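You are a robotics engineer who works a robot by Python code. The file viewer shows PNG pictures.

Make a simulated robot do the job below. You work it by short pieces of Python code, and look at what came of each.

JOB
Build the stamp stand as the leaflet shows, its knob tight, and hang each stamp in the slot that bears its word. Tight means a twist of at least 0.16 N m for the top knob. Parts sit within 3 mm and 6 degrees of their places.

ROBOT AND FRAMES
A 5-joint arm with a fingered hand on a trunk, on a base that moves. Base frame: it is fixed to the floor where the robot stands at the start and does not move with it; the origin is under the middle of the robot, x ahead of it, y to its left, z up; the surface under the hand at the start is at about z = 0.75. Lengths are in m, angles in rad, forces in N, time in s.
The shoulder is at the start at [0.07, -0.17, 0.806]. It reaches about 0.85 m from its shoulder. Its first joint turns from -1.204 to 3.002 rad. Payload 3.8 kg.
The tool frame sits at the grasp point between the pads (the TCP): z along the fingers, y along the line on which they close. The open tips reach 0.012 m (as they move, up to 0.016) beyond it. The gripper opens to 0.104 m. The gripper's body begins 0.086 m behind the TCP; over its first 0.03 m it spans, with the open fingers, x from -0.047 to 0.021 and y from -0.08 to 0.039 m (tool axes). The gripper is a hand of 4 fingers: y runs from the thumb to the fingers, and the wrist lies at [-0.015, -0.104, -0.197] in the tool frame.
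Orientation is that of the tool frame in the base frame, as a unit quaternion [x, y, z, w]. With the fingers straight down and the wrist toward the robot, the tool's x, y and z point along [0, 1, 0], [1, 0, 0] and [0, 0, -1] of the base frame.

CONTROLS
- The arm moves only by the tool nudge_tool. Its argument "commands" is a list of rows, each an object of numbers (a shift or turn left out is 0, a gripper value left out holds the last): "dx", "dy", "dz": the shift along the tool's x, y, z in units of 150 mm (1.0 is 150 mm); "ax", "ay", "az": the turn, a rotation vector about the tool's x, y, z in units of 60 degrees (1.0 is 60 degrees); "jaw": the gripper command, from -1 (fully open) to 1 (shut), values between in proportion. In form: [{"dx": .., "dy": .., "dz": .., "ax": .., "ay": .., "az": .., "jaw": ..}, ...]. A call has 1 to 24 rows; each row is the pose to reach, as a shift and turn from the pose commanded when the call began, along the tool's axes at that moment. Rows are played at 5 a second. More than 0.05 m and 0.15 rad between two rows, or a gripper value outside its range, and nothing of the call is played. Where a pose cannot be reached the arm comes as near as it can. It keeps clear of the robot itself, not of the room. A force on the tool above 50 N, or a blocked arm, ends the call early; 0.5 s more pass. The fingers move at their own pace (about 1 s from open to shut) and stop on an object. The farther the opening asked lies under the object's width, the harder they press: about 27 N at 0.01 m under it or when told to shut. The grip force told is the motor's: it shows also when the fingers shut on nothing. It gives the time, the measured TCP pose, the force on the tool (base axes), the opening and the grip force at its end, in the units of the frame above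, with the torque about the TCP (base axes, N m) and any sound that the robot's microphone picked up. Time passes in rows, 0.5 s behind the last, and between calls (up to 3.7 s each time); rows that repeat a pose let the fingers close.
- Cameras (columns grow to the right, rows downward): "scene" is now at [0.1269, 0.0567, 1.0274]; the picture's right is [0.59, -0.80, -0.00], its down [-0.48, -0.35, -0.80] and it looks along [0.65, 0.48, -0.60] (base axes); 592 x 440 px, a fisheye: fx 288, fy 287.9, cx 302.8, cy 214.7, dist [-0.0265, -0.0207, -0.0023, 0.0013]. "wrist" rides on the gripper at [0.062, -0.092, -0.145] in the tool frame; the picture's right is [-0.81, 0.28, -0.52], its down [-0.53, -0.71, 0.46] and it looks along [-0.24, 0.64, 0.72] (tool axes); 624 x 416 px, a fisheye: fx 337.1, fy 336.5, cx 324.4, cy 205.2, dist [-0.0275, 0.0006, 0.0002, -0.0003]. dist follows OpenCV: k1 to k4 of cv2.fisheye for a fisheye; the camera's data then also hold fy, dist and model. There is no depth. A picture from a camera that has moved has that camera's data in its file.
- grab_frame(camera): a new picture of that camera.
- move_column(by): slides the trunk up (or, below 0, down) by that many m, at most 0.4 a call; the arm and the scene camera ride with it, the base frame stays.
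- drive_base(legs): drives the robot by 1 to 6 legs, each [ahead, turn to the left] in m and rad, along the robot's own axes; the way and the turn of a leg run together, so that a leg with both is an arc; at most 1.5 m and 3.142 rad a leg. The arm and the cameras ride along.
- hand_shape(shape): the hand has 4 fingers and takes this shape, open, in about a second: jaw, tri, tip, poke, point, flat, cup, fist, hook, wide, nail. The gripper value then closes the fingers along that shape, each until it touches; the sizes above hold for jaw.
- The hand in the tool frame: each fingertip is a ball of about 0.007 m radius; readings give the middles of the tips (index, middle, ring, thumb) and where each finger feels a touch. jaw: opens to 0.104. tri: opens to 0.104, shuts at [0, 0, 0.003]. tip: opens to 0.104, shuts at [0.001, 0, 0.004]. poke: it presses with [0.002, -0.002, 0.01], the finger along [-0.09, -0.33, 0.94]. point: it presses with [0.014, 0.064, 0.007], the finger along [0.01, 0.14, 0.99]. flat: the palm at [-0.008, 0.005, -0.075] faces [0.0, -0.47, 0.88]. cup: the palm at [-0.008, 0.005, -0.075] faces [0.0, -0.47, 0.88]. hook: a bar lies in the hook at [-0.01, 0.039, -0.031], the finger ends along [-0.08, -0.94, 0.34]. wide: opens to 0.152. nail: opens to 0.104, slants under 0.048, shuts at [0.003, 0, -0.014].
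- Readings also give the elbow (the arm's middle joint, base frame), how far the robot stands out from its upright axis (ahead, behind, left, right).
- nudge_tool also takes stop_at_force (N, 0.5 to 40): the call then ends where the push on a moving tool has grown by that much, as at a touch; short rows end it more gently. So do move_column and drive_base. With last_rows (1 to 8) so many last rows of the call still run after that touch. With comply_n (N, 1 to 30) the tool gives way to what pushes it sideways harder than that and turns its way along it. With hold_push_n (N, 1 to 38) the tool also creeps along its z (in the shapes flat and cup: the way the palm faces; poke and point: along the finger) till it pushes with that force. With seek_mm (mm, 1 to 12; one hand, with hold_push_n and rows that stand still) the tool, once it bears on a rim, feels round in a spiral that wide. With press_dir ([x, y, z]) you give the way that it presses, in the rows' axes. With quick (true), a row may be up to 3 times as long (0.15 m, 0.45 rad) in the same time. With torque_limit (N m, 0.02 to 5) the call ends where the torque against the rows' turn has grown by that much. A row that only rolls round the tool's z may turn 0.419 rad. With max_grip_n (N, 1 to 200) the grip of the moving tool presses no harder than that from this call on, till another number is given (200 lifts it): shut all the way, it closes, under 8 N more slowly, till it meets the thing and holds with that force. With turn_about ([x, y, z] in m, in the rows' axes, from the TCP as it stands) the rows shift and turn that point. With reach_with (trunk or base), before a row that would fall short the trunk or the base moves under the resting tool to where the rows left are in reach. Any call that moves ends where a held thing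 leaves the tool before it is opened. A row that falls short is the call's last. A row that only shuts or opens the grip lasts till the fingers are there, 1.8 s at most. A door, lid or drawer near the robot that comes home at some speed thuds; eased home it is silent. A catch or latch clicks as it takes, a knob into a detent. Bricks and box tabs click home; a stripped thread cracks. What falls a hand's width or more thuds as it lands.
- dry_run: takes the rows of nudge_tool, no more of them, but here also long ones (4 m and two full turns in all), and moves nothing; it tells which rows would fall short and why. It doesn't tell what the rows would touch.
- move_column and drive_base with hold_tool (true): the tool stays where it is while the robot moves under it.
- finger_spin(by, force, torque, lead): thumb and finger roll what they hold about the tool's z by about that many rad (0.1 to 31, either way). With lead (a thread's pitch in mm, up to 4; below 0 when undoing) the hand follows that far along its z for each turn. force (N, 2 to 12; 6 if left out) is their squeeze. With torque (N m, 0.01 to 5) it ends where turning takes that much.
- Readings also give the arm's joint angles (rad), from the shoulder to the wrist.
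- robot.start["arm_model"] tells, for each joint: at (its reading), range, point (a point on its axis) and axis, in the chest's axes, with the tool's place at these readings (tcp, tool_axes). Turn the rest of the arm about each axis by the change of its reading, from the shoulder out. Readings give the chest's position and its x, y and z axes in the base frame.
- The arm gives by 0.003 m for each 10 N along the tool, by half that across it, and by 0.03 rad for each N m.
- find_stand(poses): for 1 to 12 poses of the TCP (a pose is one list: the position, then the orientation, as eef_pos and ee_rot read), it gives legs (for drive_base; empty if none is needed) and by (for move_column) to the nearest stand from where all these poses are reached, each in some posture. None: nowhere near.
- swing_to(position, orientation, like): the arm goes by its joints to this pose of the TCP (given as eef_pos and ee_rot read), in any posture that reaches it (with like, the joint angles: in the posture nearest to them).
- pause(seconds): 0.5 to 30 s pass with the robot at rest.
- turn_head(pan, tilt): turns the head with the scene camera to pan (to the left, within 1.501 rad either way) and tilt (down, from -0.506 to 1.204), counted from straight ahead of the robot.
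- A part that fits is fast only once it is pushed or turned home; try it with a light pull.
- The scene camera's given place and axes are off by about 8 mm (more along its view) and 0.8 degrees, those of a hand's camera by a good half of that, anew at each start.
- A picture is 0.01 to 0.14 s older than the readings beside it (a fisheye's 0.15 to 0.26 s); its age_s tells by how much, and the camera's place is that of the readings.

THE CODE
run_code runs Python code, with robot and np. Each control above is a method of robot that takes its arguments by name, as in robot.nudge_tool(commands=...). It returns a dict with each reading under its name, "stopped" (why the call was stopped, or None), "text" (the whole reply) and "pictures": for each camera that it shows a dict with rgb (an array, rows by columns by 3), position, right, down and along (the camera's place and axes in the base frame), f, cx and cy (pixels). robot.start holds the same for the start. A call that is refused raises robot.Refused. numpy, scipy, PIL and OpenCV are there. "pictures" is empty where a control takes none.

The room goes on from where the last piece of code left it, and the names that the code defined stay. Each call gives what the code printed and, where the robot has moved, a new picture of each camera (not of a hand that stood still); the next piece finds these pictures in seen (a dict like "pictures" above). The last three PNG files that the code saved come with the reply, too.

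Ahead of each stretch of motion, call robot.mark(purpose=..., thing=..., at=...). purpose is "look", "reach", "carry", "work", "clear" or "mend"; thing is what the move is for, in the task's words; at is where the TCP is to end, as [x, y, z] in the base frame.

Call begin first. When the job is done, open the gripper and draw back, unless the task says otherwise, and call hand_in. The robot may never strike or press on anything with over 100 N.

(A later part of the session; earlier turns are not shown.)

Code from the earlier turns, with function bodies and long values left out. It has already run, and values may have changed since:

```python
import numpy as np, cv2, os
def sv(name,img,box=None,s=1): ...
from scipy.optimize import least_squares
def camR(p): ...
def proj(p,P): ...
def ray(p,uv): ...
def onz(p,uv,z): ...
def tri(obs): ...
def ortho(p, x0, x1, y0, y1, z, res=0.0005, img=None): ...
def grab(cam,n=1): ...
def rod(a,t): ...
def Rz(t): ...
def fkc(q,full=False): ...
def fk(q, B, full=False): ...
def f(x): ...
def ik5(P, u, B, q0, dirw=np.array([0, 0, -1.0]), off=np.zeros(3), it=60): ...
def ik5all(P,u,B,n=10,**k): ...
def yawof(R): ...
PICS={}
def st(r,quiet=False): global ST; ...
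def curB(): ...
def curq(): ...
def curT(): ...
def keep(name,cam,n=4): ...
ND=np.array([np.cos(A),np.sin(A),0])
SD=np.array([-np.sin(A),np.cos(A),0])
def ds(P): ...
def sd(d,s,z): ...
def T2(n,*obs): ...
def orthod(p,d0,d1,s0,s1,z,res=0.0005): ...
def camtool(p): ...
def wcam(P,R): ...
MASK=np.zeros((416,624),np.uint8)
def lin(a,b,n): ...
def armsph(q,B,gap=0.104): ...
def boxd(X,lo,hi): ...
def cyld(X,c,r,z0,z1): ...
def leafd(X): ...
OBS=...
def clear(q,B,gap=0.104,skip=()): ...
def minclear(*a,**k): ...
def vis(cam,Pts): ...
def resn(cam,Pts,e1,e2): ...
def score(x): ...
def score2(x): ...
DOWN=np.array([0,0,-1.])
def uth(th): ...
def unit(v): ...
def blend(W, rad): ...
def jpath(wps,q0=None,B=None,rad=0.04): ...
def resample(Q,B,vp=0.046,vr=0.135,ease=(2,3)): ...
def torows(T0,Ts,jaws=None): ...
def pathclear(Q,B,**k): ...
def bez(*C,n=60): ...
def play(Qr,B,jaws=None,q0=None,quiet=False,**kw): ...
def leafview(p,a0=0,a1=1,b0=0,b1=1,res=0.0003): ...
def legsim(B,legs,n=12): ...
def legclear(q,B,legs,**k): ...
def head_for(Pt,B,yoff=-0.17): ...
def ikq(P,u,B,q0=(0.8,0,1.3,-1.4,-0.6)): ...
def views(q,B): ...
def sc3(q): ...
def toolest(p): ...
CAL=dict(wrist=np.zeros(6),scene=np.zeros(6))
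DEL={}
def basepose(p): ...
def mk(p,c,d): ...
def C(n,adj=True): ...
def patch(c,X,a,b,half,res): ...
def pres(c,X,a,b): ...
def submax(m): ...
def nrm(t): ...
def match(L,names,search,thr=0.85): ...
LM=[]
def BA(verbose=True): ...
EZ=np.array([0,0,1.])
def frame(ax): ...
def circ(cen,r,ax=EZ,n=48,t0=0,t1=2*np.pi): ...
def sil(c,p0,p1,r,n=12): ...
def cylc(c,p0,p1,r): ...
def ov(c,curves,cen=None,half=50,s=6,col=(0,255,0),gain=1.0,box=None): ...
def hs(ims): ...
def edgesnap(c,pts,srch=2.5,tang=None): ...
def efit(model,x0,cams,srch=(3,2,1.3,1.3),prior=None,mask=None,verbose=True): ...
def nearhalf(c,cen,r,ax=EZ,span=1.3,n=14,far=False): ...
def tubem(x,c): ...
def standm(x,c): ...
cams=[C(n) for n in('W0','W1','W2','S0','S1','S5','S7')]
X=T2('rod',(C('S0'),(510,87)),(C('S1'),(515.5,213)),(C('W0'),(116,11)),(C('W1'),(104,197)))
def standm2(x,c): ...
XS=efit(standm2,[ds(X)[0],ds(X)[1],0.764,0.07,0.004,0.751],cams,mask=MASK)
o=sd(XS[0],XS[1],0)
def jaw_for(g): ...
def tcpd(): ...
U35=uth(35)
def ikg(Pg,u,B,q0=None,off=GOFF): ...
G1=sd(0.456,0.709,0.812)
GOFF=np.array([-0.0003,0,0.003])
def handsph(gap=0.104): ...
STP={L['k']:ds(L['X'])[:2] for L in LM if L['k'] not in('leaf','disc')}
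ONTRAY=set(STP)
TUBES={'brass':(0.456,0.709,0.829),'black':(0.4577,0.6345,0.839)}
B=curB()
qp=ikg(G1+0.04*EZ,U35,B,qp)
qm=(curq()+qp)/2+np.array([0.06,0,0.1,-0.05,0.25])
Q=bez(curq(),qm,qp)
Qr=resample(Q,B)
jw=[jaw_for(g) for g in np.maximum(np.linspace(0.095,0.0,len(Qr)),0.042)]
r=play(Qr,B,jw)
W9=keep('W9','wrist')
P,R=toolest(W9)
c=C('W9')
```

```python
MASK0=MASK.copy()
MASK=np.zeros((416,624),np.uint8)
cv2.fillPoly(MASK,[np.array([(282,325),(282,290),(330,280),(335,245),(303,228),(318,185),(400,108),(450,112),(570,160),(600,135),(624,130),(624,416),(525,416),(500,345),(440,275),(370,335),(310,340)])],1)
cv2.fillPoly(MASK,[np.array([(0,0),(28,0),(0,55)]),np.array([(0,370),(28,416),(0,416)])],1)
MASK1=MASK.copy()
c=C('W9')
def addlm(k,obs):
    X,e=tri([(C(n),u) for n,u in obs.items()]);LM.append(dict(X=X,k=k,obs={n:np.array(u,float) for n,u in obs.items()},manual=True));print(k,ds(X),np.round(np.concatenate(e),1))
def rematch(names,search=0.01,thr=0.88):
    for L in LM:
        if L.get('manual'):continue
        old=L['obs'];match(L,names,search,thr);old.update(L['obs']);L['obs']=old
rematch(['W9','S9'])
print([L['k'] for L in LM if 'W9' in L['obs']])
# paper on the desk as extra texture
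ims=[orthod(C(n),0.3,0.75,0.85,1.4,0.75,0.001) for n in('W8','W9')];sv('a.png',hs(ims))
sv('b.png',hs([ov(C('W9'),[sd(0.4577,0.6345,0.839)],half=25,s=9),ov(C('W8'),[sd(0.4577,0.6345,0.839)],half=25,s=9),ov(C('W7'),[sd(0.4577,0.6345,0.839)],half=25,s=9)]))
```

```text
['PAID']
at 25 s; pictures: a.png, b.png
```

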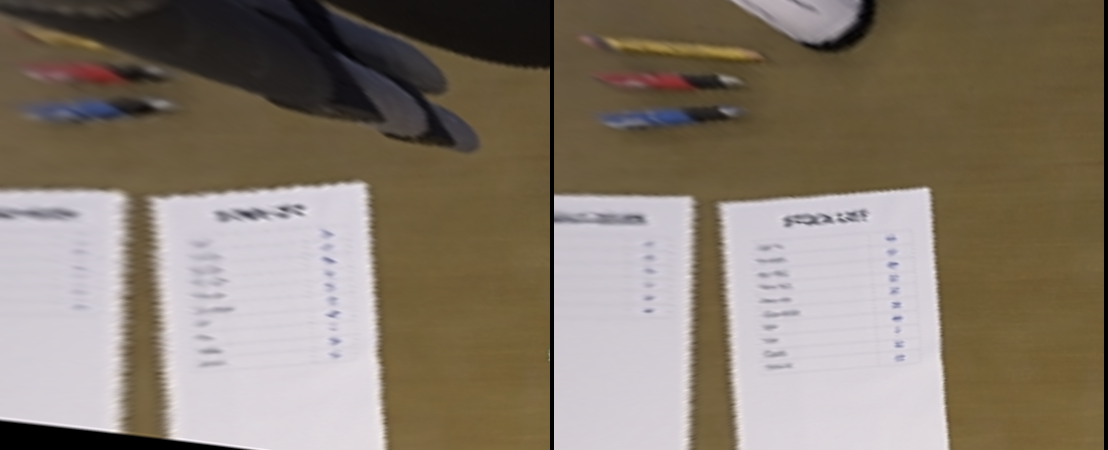

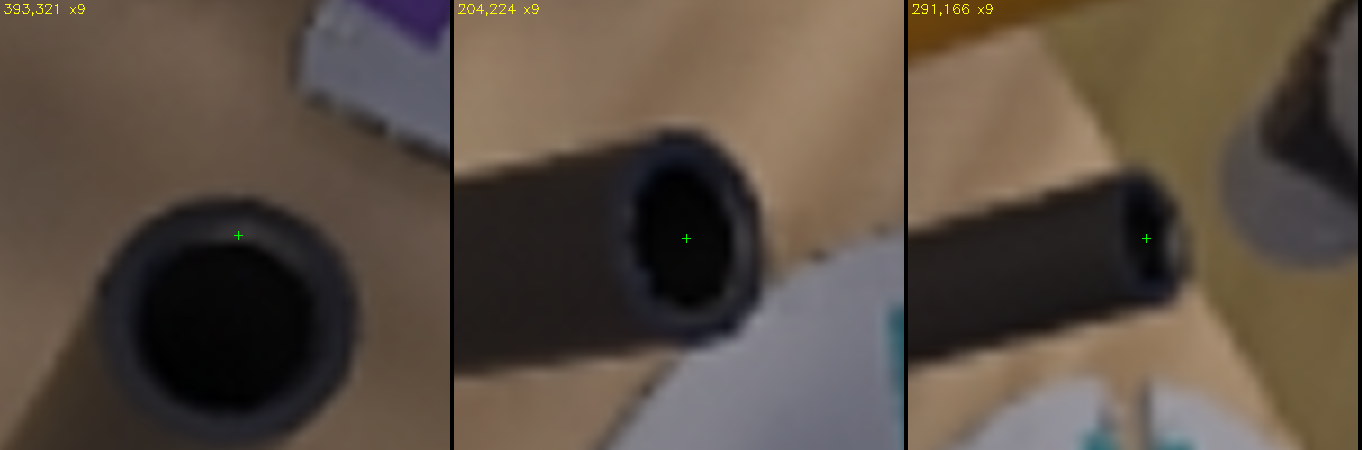

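```python
def px(box0,s,x,y): return (box0[0]+(x-(s-1)/2)/s,box0[1]+(y-(s-1)/2)/s)
addlm('blacktop',{'W9':px((393,321),9,229,320),'W8':px((204,224),9,690-454,236),'W7':px((291,166),9,1146-908,237)})
for (x,y,hf) in((929-554,189,0.03),(721-554,202,0.025),(826-554,219,0.04),(893-554,265,0.03),(775-554,290,0.04),(680-554,118,0.04)):
    L=dict(X=sd(0.75-y*1e-3,1.4-x*1e-3,0.7505),a=ND,b=SD,half=hf,ref='W9',k='paper');m=MASK;MASK=MASK0*0;match(L,[n for n in PICS],0.02,0.85);MASK=m;LM.append(L);print(list(L['obs']))
L=dict(X=sd(0.531,0.6555,0.7615),a=ND,b=SD,half=0.014,ref='W8',k='disc2');m=MASK;MASK=MASK0*0;match(L,['W9','W7','W6','W5'],0.012,0.8);MASK=m;LM.append(L);print(list(L['obs']))
BA()
c=C('W9');P,R=toolest(W9);sv('a.png',ov(c,tubem(np.array([0.456,0.709,0.759,0.829,0.0085]),c)+[P+R@np.array(t) for t in ST['fingertips']],box=(260,170,420,360),s=4))
for L in LM:
    if L['k'] in('PAID','blacktop','disc2','SENT','paper'):print(L['k'],ds(L['X']),{n:(proj(C(n),L['X'])[0]-u).round(1).tolist() for n,u in L['obs'].items() if n[0]=='W'})
```

```text
blacktop [0.4544 0.6314 0.8419] [ 3.1 -3.1 -2.5 -0.4  0.  -1.3]
['W9', 'S1', 'S2', 'S3', 'S4', 'S5', 'W6', 'S6', 'W7', 'S7', 'W8', 'S8', 'S9']
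['W9', 'W8']
['W9', 'S1', 'S2', 'S3', 'S4', 'S5', 'W6', 'S6', 'W7', 'S7', 'W8', 'S8', 'S9']
['W9', 'S2', 'S3', 'S4', 'S5', 'W6', 'W7', 'S7', 'W8', 'S8', 'S9']
['W9', 'S1', 'S2', 'S3', 'S5', 'W6', 'S6', 'W7', 'S7', 'W8', 'S8', 'S9']
['W9', 'S1', 'S2', 'S3', 'S4', 'S5', 'W6', 'S6', 'S7', 'W8', 'S8', 'S9']
['W8', 'W9', 'W7', 'W6']
cost 326.6552361450331 1335 wrist [ 2.3  3.6 -1.4  0.5  1.2 -1.4] [0.6 0.4 0.8 0.8 0.7 0.7] scene [  2.8  -3.7   9.7 -12.3   2.6  -8.1] [0.6 0.7 0.8 0.7 0.8 0.7]
S0 53 0.07 [-0.4  0.9 -0.1 -0.4 -0.  -0.3]
S1 62 0.08 [ 0.8  0.1 -0.2  0.2  0.4  0.5]
S2 64 0.04 [-0.1 -0.4  0.6  0.  -0.1 -0.3]
S3 59 0.04 [ 0.3  0.  -0.1  0.2  0.4  0.3]
S4 56 0.09 [ 0.1  0.5 -0.2 -0.3 -0.4 -0.4]
S5 34 0.07 [-0.2  0.2 -0.1 -0.3 -0.4 -0.6]
S6 57 0.04 [-0.4 -0.3  0.1 -0.  -0.4 -0.5]
S7 60 0.05 [ 0.3  0.1 -0.4  0.3  0.2  0.4]
S8 66 0.05 [-0.2 -0.8  0.8 -0.   0.1  0.2]
S9 67 0.04 [-0.1 -0.5 -0.1  0.3  0.2  0.6]
W1 8 0.07 [ 0.1  0.7  0.2 -0.8  0.5 -1.3]
W2 56 0.09 [-0.5 -0.5  0.3  1.7 -0.3 -2.1]
W3 41 0.08 [ 3.  -0.1  0.8 -2.4  2.   5.1]
W5 35 0.07 [-1.6 -0.7 -0.8  1.8 -2.1 -0.9]
W6 23 0.11 [-0.7 -0.7  0.3  1.3  0.  -1.4]
W7 21 0.12 [ 0.   1.4 -1.8 -1.7  0.7  0.7]
W8 18 0.09 [-0.5  0.5  0.8 -0.  -0.6  0.2]
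W9 9 0.03 [ 0.2 -0.7  0.2  0.3 -0.2 -0.4]
PAID [0.381  0.7255 0.8341] {'W8': [0.1, 0.0], 'W6': [-0.1, -0.0], 'W7': [-0.0, -0.0], 'W9': [-0.0, 0.0]}
SENT [0.3823 0.6694 0.8343] {'W8': [0.0, 0.0], 'W6': [-0.1, -0.0], 'W7': [0.1, -0.0]}
blacktop [0.4551 0.635  0.8381] {'W9': [0.0, -0.1], 'W8': [-0.2, 0.0], 'W7': [0.1, -0.1]}
paper [0.5637 1.0346 0.7481] {'W9': [-0.0, -0.0], 'W6': [0.1, -0.0], 'W7': [-0.0, 0.1], 'W8': [-0.0, 0.1]}
paper [ 1.5357  5.0394 -0.8599] {'W9': [-0.0, -0.0], 'W8': [-18.7, 6.7]}
paper [0.5323 1.1356 0.7496] {'W9': [0.2, 0.0], 'W6': [0.5, -0.6], 'W7': [-0.0, 0.5], 'W8': [0.0, -0.1]}
paper [0.486  1.0696 0.7486] {'W9': [-0.1, 0.1], 'W6': [-0.0, 0.2], 'W7': [0.1, 0.1], 'W8': [-0.1, -0.0]}
paper [0.4609 1.1914 0.7475] {'W9': [-0.0, -0.0], 'W6': [-0.0, -0.0], 'W7': [-0.1, -0.1], 'W8': [-0.0, 0.1]}
paper [0.6288 1.2705 0.7549] {'W9': [-0.0, 0.0], 'W6': [-0.0, -0.1], 'W8': [-0.0, 0.1]}
disc2 [0.5274 0.6554 0.7612] {'W8': [-0.3, -0.1], 'W9': [-0.0, -0.0], 'W7': [0.2, 0.2], 'W6': [0.0, 0.0]}
at 25 s; pictures: a.png
```

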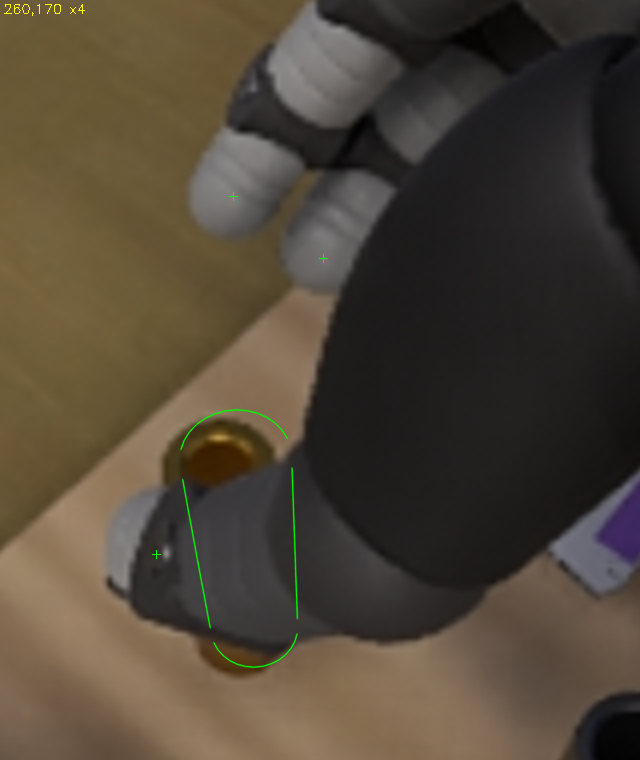

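```python
LM=[L for L in LM if np.linalg.norm(L['X'])<3];BA(False)
Xbrass=efit(tubem,[0.4535,0.7095,0.758,0.828,0.0085],[C(n) for n in('W6','W7','W8','S0','S1')],mask=MASK0,prior=[1,1,1,0.0001,1])
Xblack=efit(tubem,[0.455,0.635,0.758,0.838,0.0075],[C(n) for n in('W6','W7','W8','W9')])
print('brass top from W9',ds(onz(C('W9'),px((260,170),4,219,466),0.828)))
STP.update({L['k']:ds(L['X'])[:2] for L in LM if L['k'] in STP and len(L['obs'])>1})
```

```text
cost 297.1785978961139 1334 wrist [ 2.3  3.6 -1.4  0.5  1.2 -1.5] [0.6 0.4 0.8 0.8 0.7 0.7] scene [  2.8  -3.6   9.7 -12.3   2.6  -8.2] [0.6 0.7 0.8 0.7 0.8 0.7]
fit [0.4533 0.7102 0.7581 0.828  0.0087] n 323 med 0.14
fit [0.4551 0.6351 0.7588 0.8381 0.0078] n 270 med 0.16
brass top from W9 [[0.4535 0.7101 0.828 ]]
at 25 s; pictures: none, as the robot has not moved
```

```python
def qnow(pic=None):
    P,R=toolest(pic) if pic is not None else tcpd()
    q,e=ik5(P,R.T@DOWN,curB(),curq());return q
def gpath(wps,q0,B,rad=0.04,off=None):
    off=GOFF if off is None else off
    P,R=fk(q0,B);W=[np.r_[P+R@off,R.T@DOWN]]+[np.r_[w[0],w[1]] for w in wps];Q=[np.array(q0)];q=Q[0]
    for w in blend(W,rad)[1:]:
        q,e=ik5(w[:3],unit(w[3:]),B,q,off=off)
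        if e>3e-4: raise RuntimeError('no ik at %s err %.4f q %s'%(ds(w[:3]),e,q))
        Q.append(q)
    return np.array(Q)
def gp(pic=None,off=None):
    P,R=toolest(pic) if pic is not None else tcpd();return P+R@(GOFF if off is None else off)
for az in(0.01,0.02,0.03,0.05):
    for s in(1,-1):print(s*az,robot.dry_run(commands=[dict(az=s*az)])['text'][:110].replace('\n',' '))
B=curB();q0=qnow(W9);G1=sd(0.4534,0.7101,0.812)
Q=gpath([(G1+0.025*EZ,U35),(G1,U35)],q0,B,rad=0.01);Qr=resample(Q,B,vp=0.015,ease=(1,2));print(len(Qr),pathclear(Q,B,gap=0.042))
Qr=np.vstack([Qr,Qr[-1],Qr[-1]]);jw=[None]*(len(Qr)-1)+[1.0]
r=play(Qr,B,jw,q0=q0,max_grip_n=12);print(r['text']);print(ds(gp()),ds(G1))
W10=keep('W10','wrist');S10=keep('S10','scene')
c=C('W10');sv('a.png',ov(c,tubem(np.array([0.4534,0.7101,0.758,0.828,0.0085]),c),box=(250,190,400,360),s=5))
```

```text
0.01 every row is in reach fingertips at the last pose, as now bent (base frame): [[0.248, 0.835, 0.856], [0.258, 0
-0.01 every row is in reach fingertips at the last pose, as now bent (base frame): [[0.248, 0.835, 0.856], [0.258, 0
0.02 every row is in reach fingertips at the last pose, as now bent (base frame): [[0.248, 0.835, 0.856], [0.259, 0
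-0.02 every row is in reach fingertips at the last pose, as now bent (base frame): [[0.248, 0.835, 0.856], [0.258, 0
0.03 every row is in reach fingertips at the last pose, as now bent (base frame): [[0.249, 0.835, 0.856], [0.259, 0
-0.03 every row is in reach fingertips at the last pose, as now bent (base frame): [[0.247, 0.835, 0.857], [0.258, 0
0.05 every row is in reach fingertips at the last pose, as now bent (base frame): [[0.249, 0.834, 0.855], [0.259, 0
-0.05 every row is in reach fingertips at the last pose, as now bent (base frame): [[0.247, 0.835, 0.857], [0.258, 0
4 {'desk': 0.042, 'stamps': 0.024, 'tubes': 0.009}
t 27.9 stop None p [0.2324, 0.8104, 0.8151] F [-1.7, 0.6, 0.0] T [-0.05, 0.01, 0.01] gap 0.0104 gf 8.0 q [ 0.503  0.03   1.438 -1.08   0.897] B [0.0134 0.1341 1.4713 1.1761]
clock: 27.9
eef_pos: [0.2324, 0.8104, 0.8151]
ee_rot: [0.366, 0.88, 0.117, -0.279]
ft_force: [-1.7, 0.6, 0.0]
mean force: [0.07, -0.15, 0.1]
wrist_torque: [-0.05, 0.01, 0.01]
finger_gap: 0.0104
finger_force: 8.0
shape: tri
fingertips: [[0.0092, 0.0081, 0.004], [-0.0081, 0.0108, 0.0027], [-0.0251, -0.0071, -0.0564], [0.0012, -0.0159, 0.0031]]
touch: [[0.0063, 0.0046, 0.0019], [-0.008, 0.0062, 0.0041], -, [0.0, -0.0101, 0.0031]]
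joint angles: [0.503, 0.03, 0.0, 1.438, 0.0, -1.08, 0.897]
elbow: [0.2173, 0.3763, 0.8933]
joints allow a turn about the tool's z of: [0.0, 0.0]
trunk travel left (down, up): [-0.628, 0.312]
robot x, y, heading: [0.0175, 0.1333, 1.471]
stands out: [0.726, 0.272, 0.309, 0.309]
chest position: [0.0134, 0.1341, 1.1761]
chest axes: [[0.0993, 0.9951, -0.0001], [-0.9951, 0.0993, 0.0001], [0.0001, 0.0001, 1.0]]
head pan, tilt: [-0.199, 0.799]
[0.4545 0.7109 0.8131] [0.4534 0.7101 0.812 ]
at 28 s; pictures: scene, wrist, a.png
```

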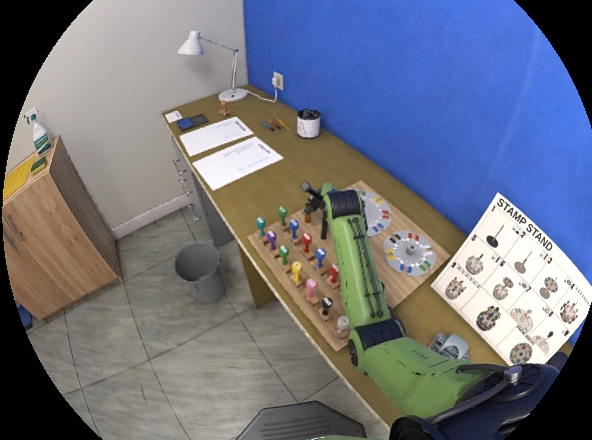

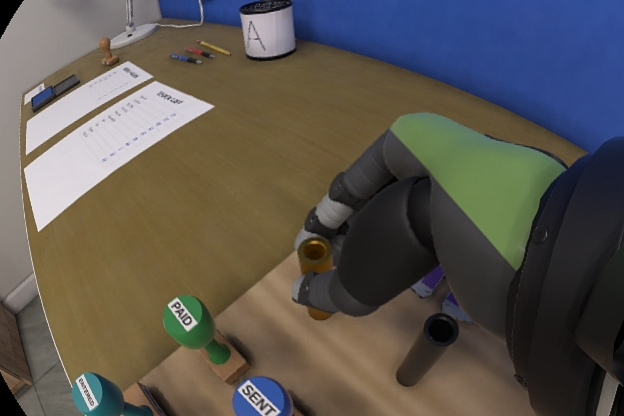

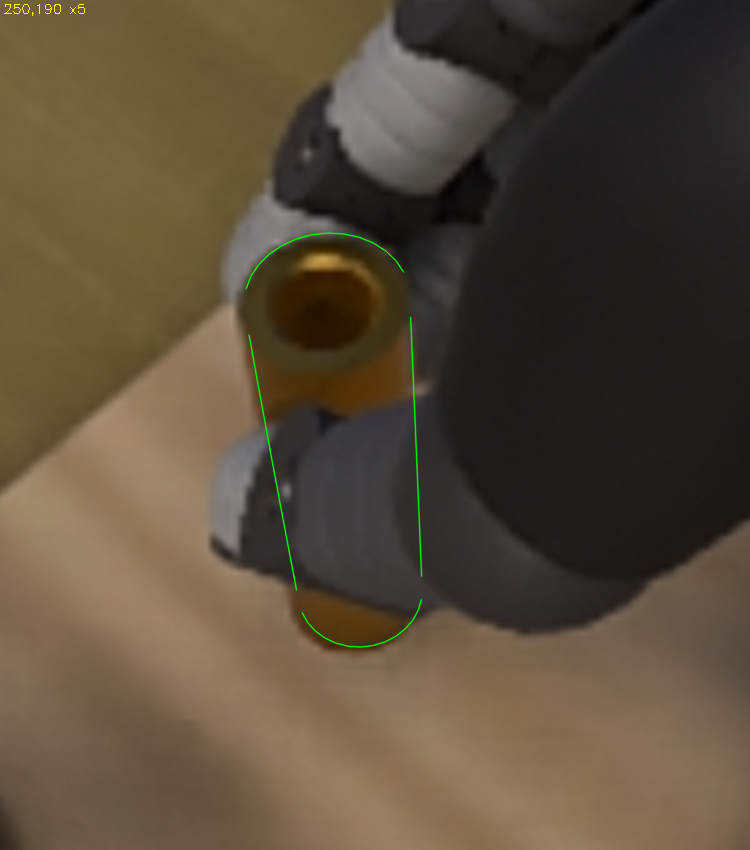

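```python
def fwd(B,x,z,y=-0.17): return np.r_[(Rz(B[2])@np.array([x,y,0]))[:2]+B[:2],z]
def intool(pic,Xw):
    P,R=toolest(pic);return R.T@(np.array(Xw)-P)
TUBE0=intool(W10,sd(0.4534,0.7101,0.758));TUBE1=intool(W10,sd(0.4534,0.7101,0.828));print(TUBE0,TUBE1)
ROD=sd(XS[0],XS[1],0);RODTOP=0.990
B=curB();q0=qnow(W10);g=gp(W10)
Q=gpath([(g+0.11*EZ,U35),(fwd(B,0.62,1.07,-0.16),U35)],q0,B,rad=0.07);Qr=resample(Q,B);print(len(Qr),pathclear(Q,B,gap=0.015),Q[-1])
hS,xS=head_for(ROD,B);print(hS,xS,legclear(Q[-1],B,[[0,hS-B[2]]],gap=0.015))
robot.mark(purpose='carry',thing='brass tube',at=[float(v) for v in ROD+0.815*EZ])
r=play(Qr,B,q0=q0);print(r['touch'])
W11=keep('W11','wrist');S11=keep('S11','scene')
def held(pic,pts):
    P,R=toolest(pic);return [P+R@p for p in pts]
a,b=held(W11,[TUBE0,TUBE1])
sv('a.png',hs([ov(C('W11'),cylc(C('W11'),a,b,0.0085),box=(270,210,380,340),s=5),ov(C('S11'),cylc(C('S11'),a,b,0.0085),half=32,s=10)]))
```

```text
[-0.0322 -0.0016  0.0479] [ 0.0082 -0.0015 -0.0093]
8 {'desk': 0.043, 'stamps': 0.025, 'tubes': 0.009} [ 0.8205  0.061   1.9937 -1.9582  0.9162]
0.06394219612926794 0.7385756663378839 {'leaf': 0.065, 'can': 0.067, 'stamps': 0.079}
t 30.1 stop None p [0.237, 0.7337, 1.0711] F [0.7, -0.2, 0.6] T [-0.01, 0.04, 0.01] gap 0.0092 gf 12.0 q [ 0.819  0.063  1.997 -1.96   0.909] B [0.0136 0.1343 1.4713 1.1761]
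[[0.0066, 0.004, 0.0014], [-0.0082, 0.0054, 0.0035], None, [0.0008, -0.0099, 0.0019]]
at 30 s; pictures: scene, wrist, a.png
```

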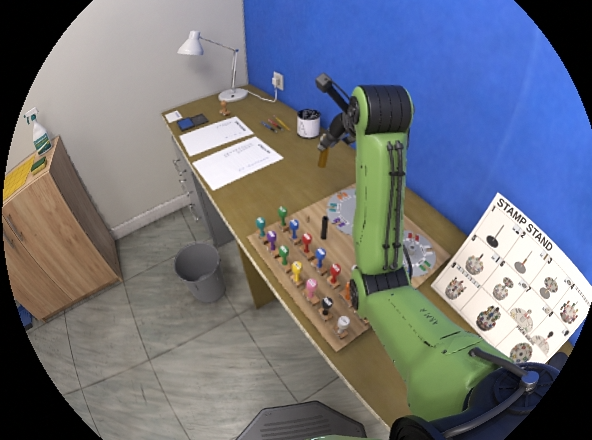

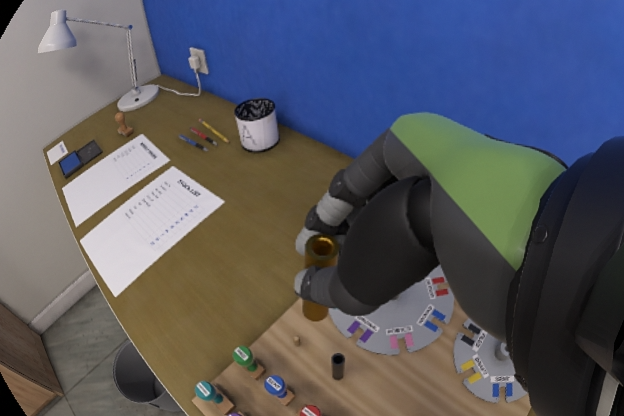

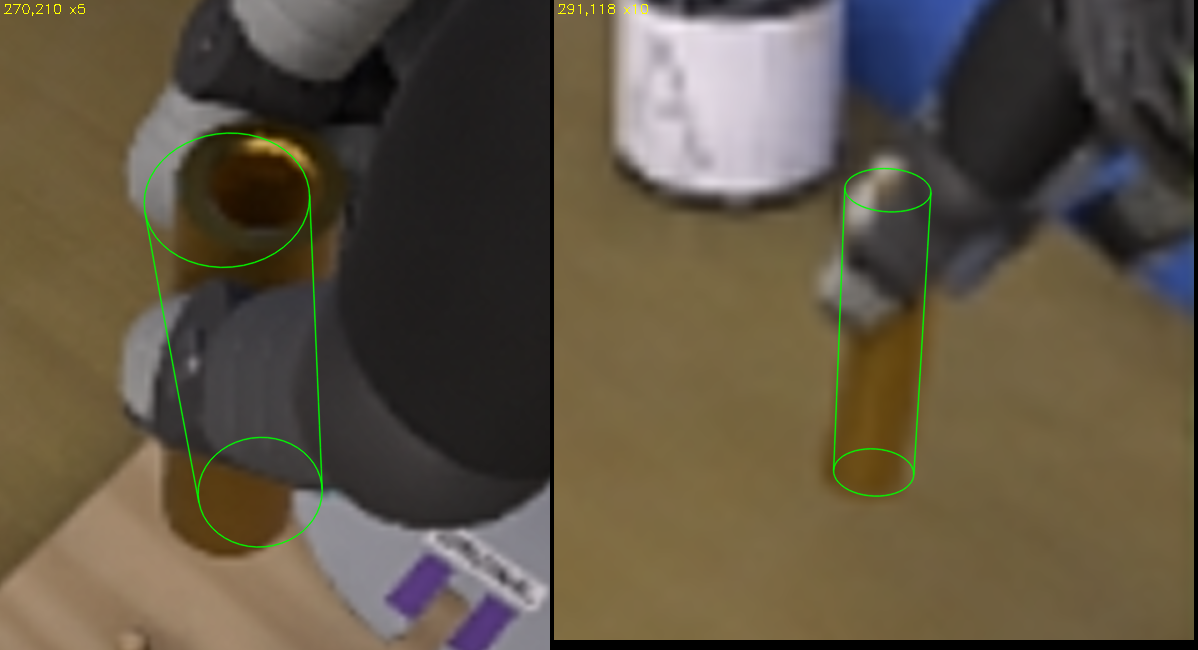

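```python
r=st(robot.drive_base(legs=[[0,float(hS-curB()[2])]]));print(r['touch'],r['robot x, y, heading'])
W12=keep('W12','wrist');S12=keep('S12','scene')
def tubeax(x,L):
    top=np.array(x[:3]);ax=unit([-np.sin(x[3]),x[4],np.cos(x[3])]);return top,top+L*ax,ax
def fit_tube(wn,x0,L,r,sn=None,show=True,srch=(5,3,2,1.3,1.3),use=(0.1,0.2,0.72,0.97)):
    pic=PICS[wn];P,R=toolest(pic);cw=C(wn,False);cams=[cw]+([C(sn)] if sn else [])
    def model(x,c):
        t,b,ax=tubeax(x,L);t=P+R@t;b=P+R@b;ax=R@ax
        if c['cam']=='wrist':return [circ(t,r,ax,40)]+sil(c,t+ax*L*0.03,t+ax*L*use[1],r,8)+sil(c,t+ax*L*0.85,t+ax*L*use[3],r,6)+[nearhalf(c,b,r,ax,1.4,24)]
        return sil(c,t+ax*L*0.6,t+ax*L*0.97,r,10)+[nearhalf(c,b,r,ax,1.2,6)]
    x=efit(model,x0,cams,srch=srch,prior=[0.002,0.001,0.002,0.15,0.1]);t,b,ax=tubeax(x,L)
    print('top',t,'bottom',b,'theta',np.degrees(x[3]).round(1),'side',np.degrees(x[4]).round(1))
    if show:sv('a.png',hs([ov(c,model(x,c),half=60 if c['cam']=='wrist' else 30,s=5 if c['cam']=='wrist' else 10) for c in cams]))
    return x
xt=fit_tube('W12',[0.006,-0.0012,-0.012,0.5,0],0.070,0.0086,'S12')
xt11=fit_tube('W11',xt,0.070,0.0086,'S11',show=False)
```

```text
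t 34.0 stop None p [0.6409, 0.0087, 1.0713] F [0.6, -0.6, -0.3] T [0.0, 0.03, -0.02] gap 0.0092 gf 11.4 q [ 0.82   0.063  1.995 -1.962  0.916] B [0.0136 0.1341 0.0586 1.1761]
[[0.0055, 0.0035, 0.0024], [-0.008, 0.0053, 0.0042], None, [-0.0008, -0.0099, 0.0016]] [0.0127, 0.134, 0.059]
fit [ 0.0062 -0.0015 -0.0137  0.4876 -0.0419] n 109 med 0.2
top [ 0.0062 -0.0015 -0.0137] bottom [-0.0266 -0.0044  0.048 ] theta 27.9 side -2.4
fit [ 0.005  -0.0033 -0.0123  0.501  -0.0187] n 113 med 0.39
top [ 0.005  -0.0033 -0.0123] bottom [-0.0286 -0.0046  0.0491] theta 28.7 side -1.1
at 34 s; pictures: scene, wrist, a.png
```

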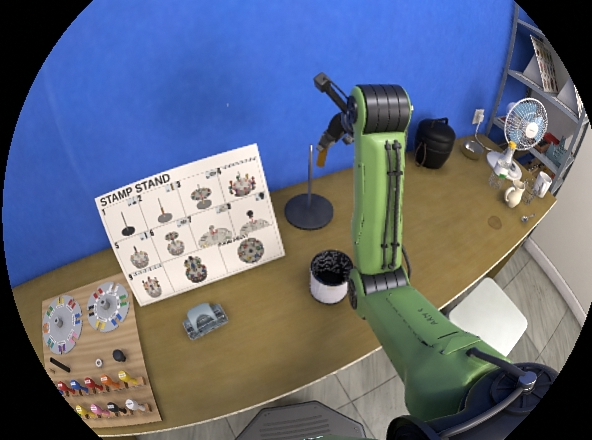

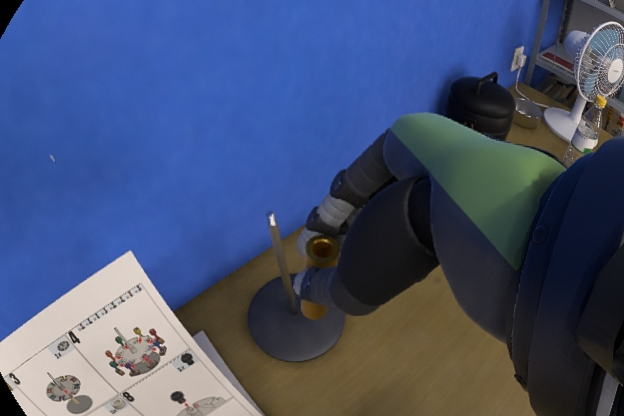

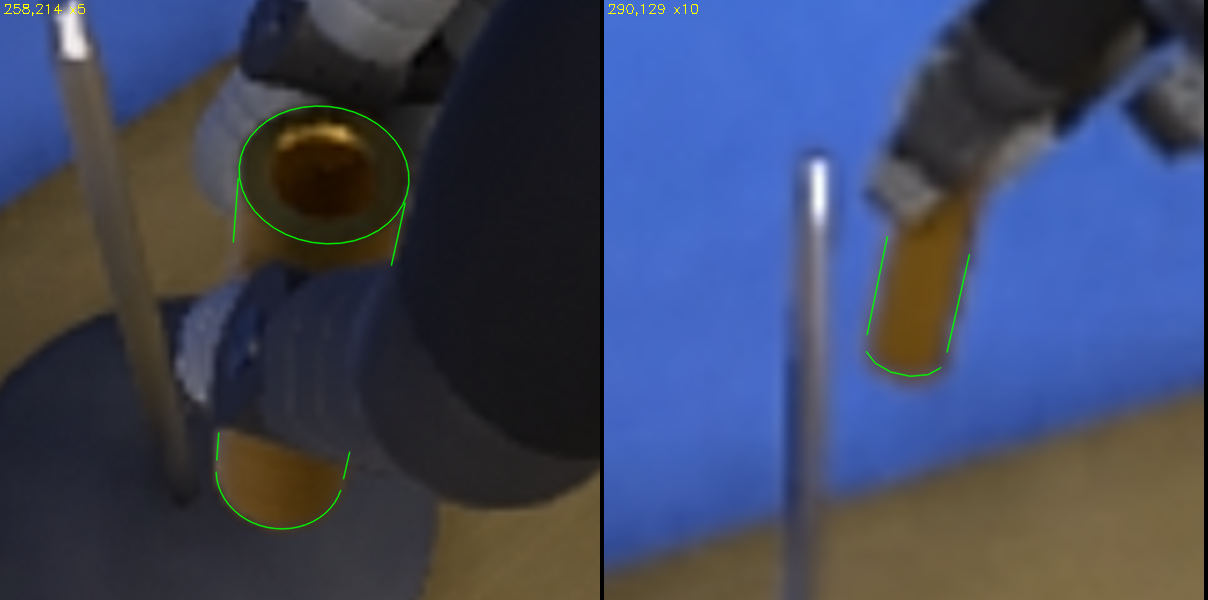

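```python
rematch(['W10','W11','S11','W12','S12'],0.006);BA(False)
print({n:(DEL[n]*1e3).round(1).tolist() for n in('W10','W11','W12','S12') if n in DEL})
XS=efit(standm2,XS,[C(n) for n in('W0','W1','W2','S0','S1','S5','S7','S12','W12')],mask=MASK1,srch=(2,1.3,1.3));ROD=sd(XS[0],XS[1],0)
xt=fit_tube('W12',xt,0.070,0.0086,None,show=False,srch=(2,1.3))
t_,b_,u_=tubeax(xt,0.070)
B=curB();q0=qnow(W12)
Q=gpath([(ROD+1.012*EZ-0.02*np.array([np.cos(B[2]),np.sin(B[2]),0]),u_),(ROD+1.000*EZ,u_)],q0,B,off=b_,rad=0.02);Qr=resample(Q,B,vp=0.035);print(len(Qr),pathclear(Q,B,gap=0.015),Q[-1])
r=play(Qr,B,q0=q0);print(r['touch'])
W13=keep('W13','wrist');S13=keep('S13','scene')
xt=fit_tube('W13',xt,0.070,0.0086,None,show=False,srch=(2,1.3));t_,b_,u_=tubeax(xt,0.070)
a,b=held(W13,[t_,b_]);print(ds(a),ds(b),XS[:2])
def rodc(c,z0=0.8): return sil(c,ROD+z0*EZ,ROD+0.975*EZ,0.0048)+cylc(c,ROD+0.975*EZ,ROD+0.99*EZ,0.004)
sv('a.png',hs([ov(c,cylc(c,a,b,0.0086)+rodc(c),b,half=hf,s=s) for c,hf,s in((C('W13',False),55,6),(C('S13'),22,15))]))
```

```text
cost 350.97386689715967 1630 wrist [ 2.4  3.5 -1.3  1.3  0.9 -2.5] [0.4 0.3 0.6 0.6 0.6 0.6] scene [  2.7  -4.2   9.7 -13.    2.6  -8.7] [0.5 0.5 0.5 0.5 0.6 0.5]
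{'W10': [-0.1, -0.5, -0.2, 0.1, -0.4, 0.0], 'W11': [0.5, -0.0, -0.3, 0.9, 0.1, -0.6], 'W12': [0.4, 0.2, 0.5, 0.2, 0.5, -0.4], 'S12': [0.4, 0.3, -0.3, -0.2, 0.2, 0.3]}
fit [ 0.7344 -0.2048  0.7551  0.0752  0.0048  0.7477] n 951 med 0.17
fit [ 0.0066 -0.0018 -0.0147  0.4858 -0.037 ] n 82 med 0.18
top [ 0.0066 -0.0018 -0.0147] bottom [-0.0261 -0.0044  0.0471] theta 27.8 side -2.1
6 {'rod': 0.05} [ 1.04    0.045   1.3518 -1.5743  0.7251]
t 35.6 stop None p [0.7653, 0.0138, 1.0534] F [-0.2, -0.2, -0.6] T [-0.02, -0.01, 0.0] gap 0.008 gf 12.2 q [ 1.04   0.045  1.354 -1.574  0.728] B [0.0136 0.1339 0.0596 1.1761]
[[0.0065, 0.0048, 0.0013], [-0.0077, 0.0058, 0.004], None, [-0.0009, -0.0086, 0.0025]]
fit [ 0.0056 -0.0006 -0.0142  0.4528 -0.0501] n 83 med 0.15
top [ 0.0056 -0.0006 -0.0142] bottom [-0.025  -0.0041  0.0487] theta 25.9 side -2.9
[ 0.7352 -0.2061  1.0694] [ 0.7365 -0.2037  0.9994] [ 0.7344 -0.2048]
at 36 s; pictures: scene, wrist, a.png
```

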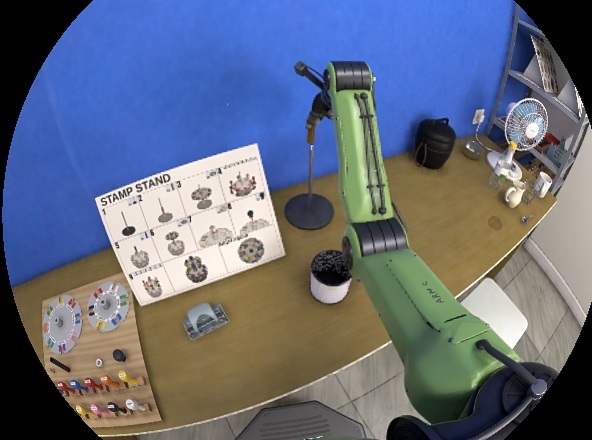

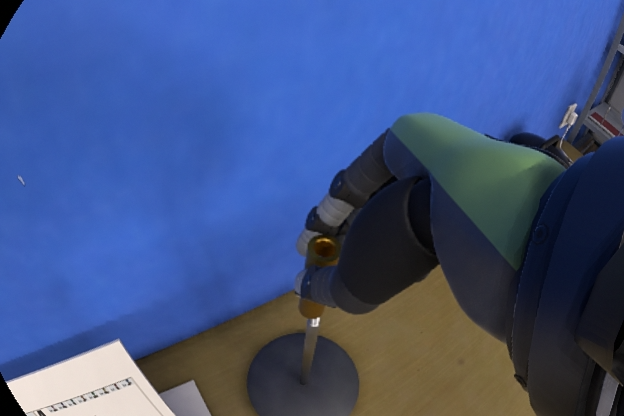

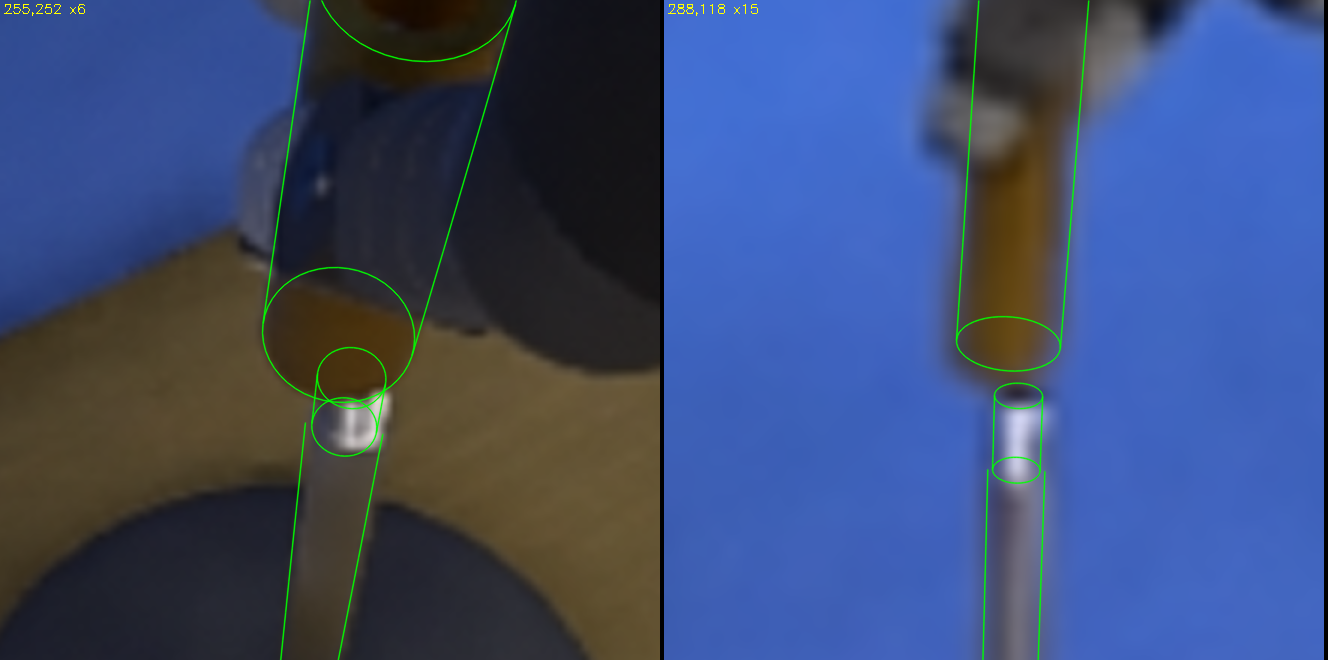

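```python
def locate(n,search=0.006,verbose=True):
    # refine one picture's pose against the known marks
    obs=[]
    for L in LM:
        if L.get('manual') or L.get('gone') or len(L['obs'])<3:continue
        old=L['obs'];match(L,[n],search,0.88)
        if n in L['obs']:obs.append((L['X'],L['obs'][n]))
        L['obs']=old
    p=PICS[n]
    if not obs:return
    X=np.array([o[0] for o in obs]);U=np.array([o[1] for o in obs]);sg=np.array([.0006]*3+[.001]*3)
    r=least_squares(lambda d:np.r_[((proj(mk(p,CAL[p['cam']],d),X)-U)/0.3).ravel(),d/sg],np.zeros(6),loss='soft_l1',x_scale=1e-3);DEL[n]=r.x
    if verbose:print(n,len(obs),'marks',(r.x*1e3).round(1))
def toolof(n):
    # tool pose implied by the refined wrist camera
    c=C(n);c0=C(n,False);P,R=toolest(PICS[n]);D=camR(c)@camR(c0).T;return c['position']+D@(P-c0['position']),D@R
locate('W13');locate('S13')
def rodm(x,c):
    o=sd(x[0],x[1],0);return [nearhalf(c,o+XS[2]*EZ,XS[3],far=True,span=1.4,n=30)]+sil(c,o+0.79*EZ,o+0.965*EZ,0.0048,30)
xr=efit(rodm,XS[:2],[C('W13')],mask=MASK1,srch=(2,1.3,1.3),prior=[0.001,0.001])
P,R=toolof('W13');print('bottom',ds(P+R@b_),'rod',xr)
```

```text
S13 58 marks [-0.1  0.3 -0.1 -0.4 -0.  -0. ]
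fit [ 0.7359 -0.2065] n 50 med 0.36
bottom [ 0.7365 -0.2037  0.9994] rod [ 0.7359 -0.2065]
at 36 s; pictures: none, as the robot has not moved
```

```python
B=curB();q0=qnow(W13);Rr=sd(0.7350,-0.2057,0)
Q=gpath([(Rr+0.995*EZ,u_),(Rr+0.962*EZ,u_)],q0,B,off=b_,rad=0.002);Qr=resample(Q,B,vp=0.005,vr=0.03,ease=(1,1));print(len(Qr))
r=play(Qr,B,q0=q0,stop_at_force=4);print(r['touch'],r.get('mean force'))
W14=keep('W14','wrist');S14=keep('S14','scene')
xt=fit_tube('W14',xt,0.070,0.0086,None,show=False,srch=(3,2,1.3));t_,b_,u_=tubeax(xt,0.070)
a,b=held(W14,[t_,b_]);print(ds(a),ds(b),XS[:2])
sv('a.png',hs([ov(c,cylc(c,a,b,0.0086)+rodc(c),b,half=hf,s=s) for c,hf,s in((C('W14',False),65,5),(C('S14'),22,15))]))
```

```text
9
t 37.0 stop stopped in row 5: the force on the tool changed by as much as was asked; the commanded pose now lies on the row's line, as far along as the tool got p [0.7651, 0.0137, 1.0477] F [0.4, 0.5, 1.5] T [0.01, -0.01, -0.07] gap 0.0077 gf 11.8 q [ 1.033  0.045  1.347 -1.562  0.675] B [0.013  0.134  0.0597 1.1761]
clock: 37.0
eef_pos: [0.7651, 0.0137, 1.0477]
ee_rot: [0.834, 0.502, 0.208, -0.091]
ft_force: [0.4, 0.5, 1.5]
wrist_torque: [0.01, -0.01, -0.07]
finger_gap: 0.0077
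finger_force: 11.8
shape: tri
fingertips: [[0.009, 0.0065, 0.0035], [-0.0086, 0.01, 0.0032], [-0.0249, -0.0038, -0.0662], [0.0, -0.015, 0.0033]]
touch: [[0.0057, 0.0038, 0.0015], [-0.0076, 0.0057, 0.0038], -, [0.0, -0.0101, 0.003]]
joint angles: [1.033, 0.045, 0.0, 1.347, 0.0, -1.562, 0.675]
elbow: [0.3986, -0.026, 1.0283]
joints allow a turn about the tool's z of: [0.0, 0.0]
trunk travel left (down, up): [-0.628, 0.312]
robot x, y, heading: [0.0127, 0.134, 0.059]
stands out: [0.779, 0.272, 0.309, 0.309]
chest position: [0.013, 0.134, 1.1761]
chest axes: [[0.9982, 0.0597, 0.0003], [-0.0597, 0.9982, 0.0], [-0.0002, 0.0, 1.0]]
head pan, tilt: [-0.199, 0.799]
stopped in row 5: the force on the tool changed by as much as was asked; the commanded pose now lies on the row's line, as far along as the tool got
[[0.0057, 0.0038, 0.0015], [-0.0076, 0.0057, 0.0038], None, [0.0, -0.0101, 0.003]] None
fit [ 0.0056 -0.0003 -0.0144  0.4434 -0.0597] n 87 med 0.15
top [ 0.0056 -0.0003 -0.0144] bottom [-0.0243 -0.0044  0.0487] theta 25.4 side -3.4
[ 0.7349 -0.2062  1.0638] [ 0.7352 -0.2055  0.9938] [ 0.7344 -0.2048]
at 37 s; pictures: scene, wrist, a.png
```

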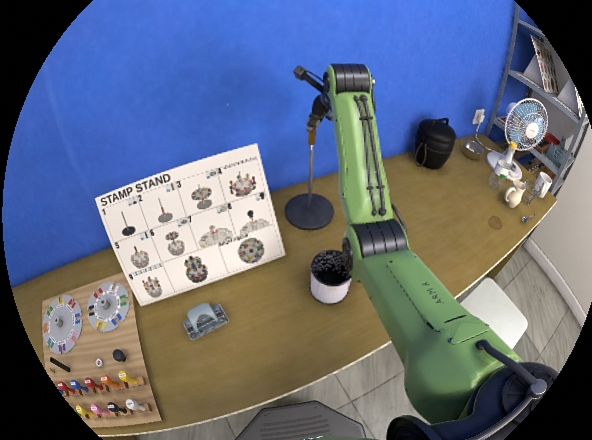

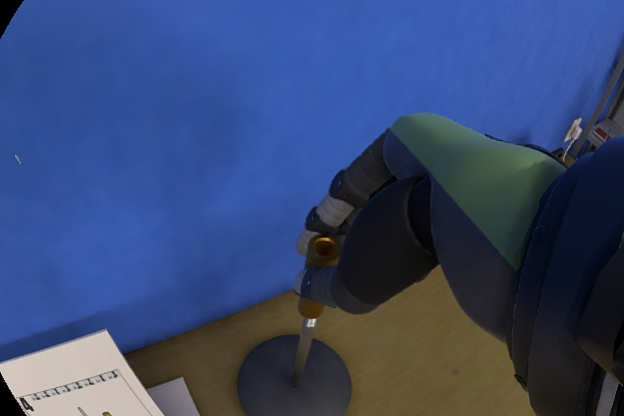

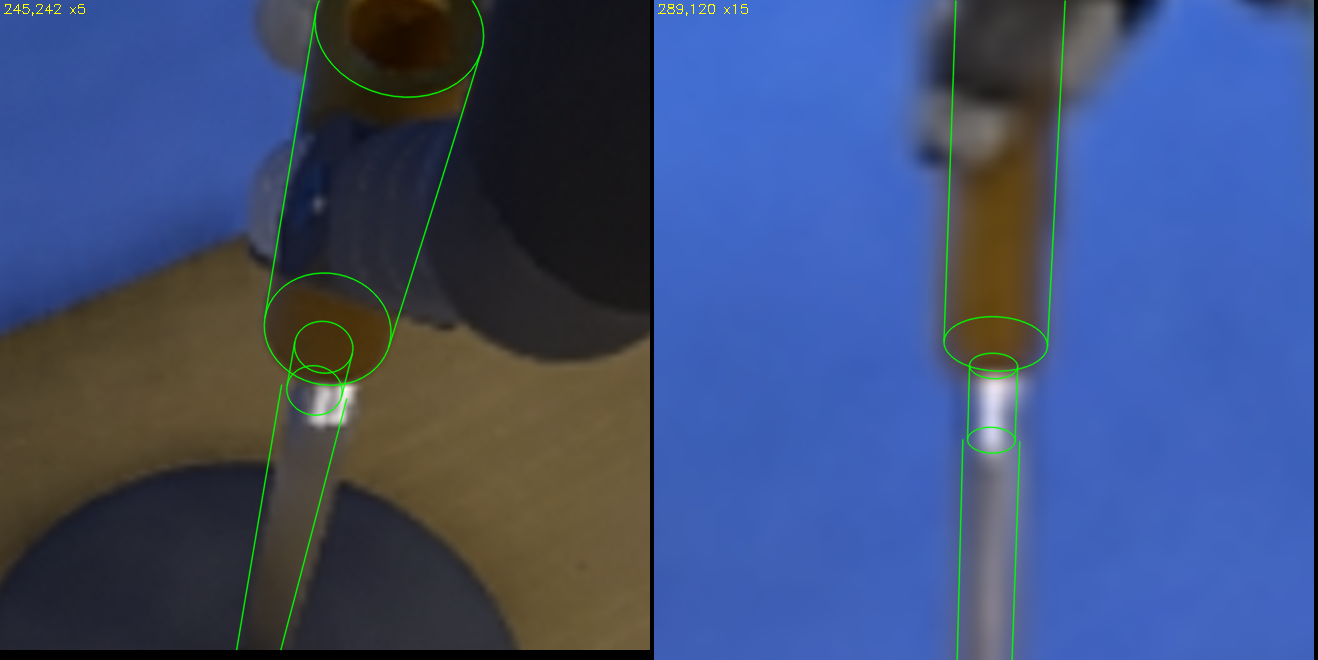

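```python
def shift(n0,n1,box):
    a=PICS[n0]['rgb'][box[1]:box[3],box[0]:box[2]].astype(np.float32).mean(2);b=PICS[n1]['rgb'][box[1]:box[3],box[0]:box[2]].astype(np.float32).mean(2)
    cc,M=cv2.findTransformECC(a,b,np.eye(2,3,dtype=np.float32),cv2.MOTION_TRANSLATION,(3,100,1e-6),None,1);return M[:,2].round(2),round(cc,3)
print('base',shift('S13','S14',(282,192,336,234)),'leaf',shift('S13','S14',(150,170,260,260)),'can',shift('S13','S14',(305,248,340,305)),'tip',shift('S13','S14',(304,147,319,160)))
print('12-13 base',shift('S12','S13',(282,192,336,234)),'tip',shift('S12','S13',(306,147,315,160)))
sv('a.png',hs([ov(C(n),[],box=(295,125,327,165),s=13) for n in('S12','S13','S14')]))
sv('b.png',hs([ov(C(n),[],box=(280,280,345,350),s=9,gain=1.6) for n in('W13','W14')]))
```

```text
base (array([-0.01, -0.03], dtype=float32), 0.999) leaf (array([ 0.01, -0.01], dtype=float32), 1.0) can (array([0.02, 0.02], dtype=float32), 0.998) tip (array([-0.09,  0.08], dtype=float32), 0.916)
12-13 base (array([0.44, 0.01], dtype=float32), 0.933) tip (array([ 0.09, -1.97], dtype=float32), 0.678)
at 37 s; pictures: a.png, b.png
```

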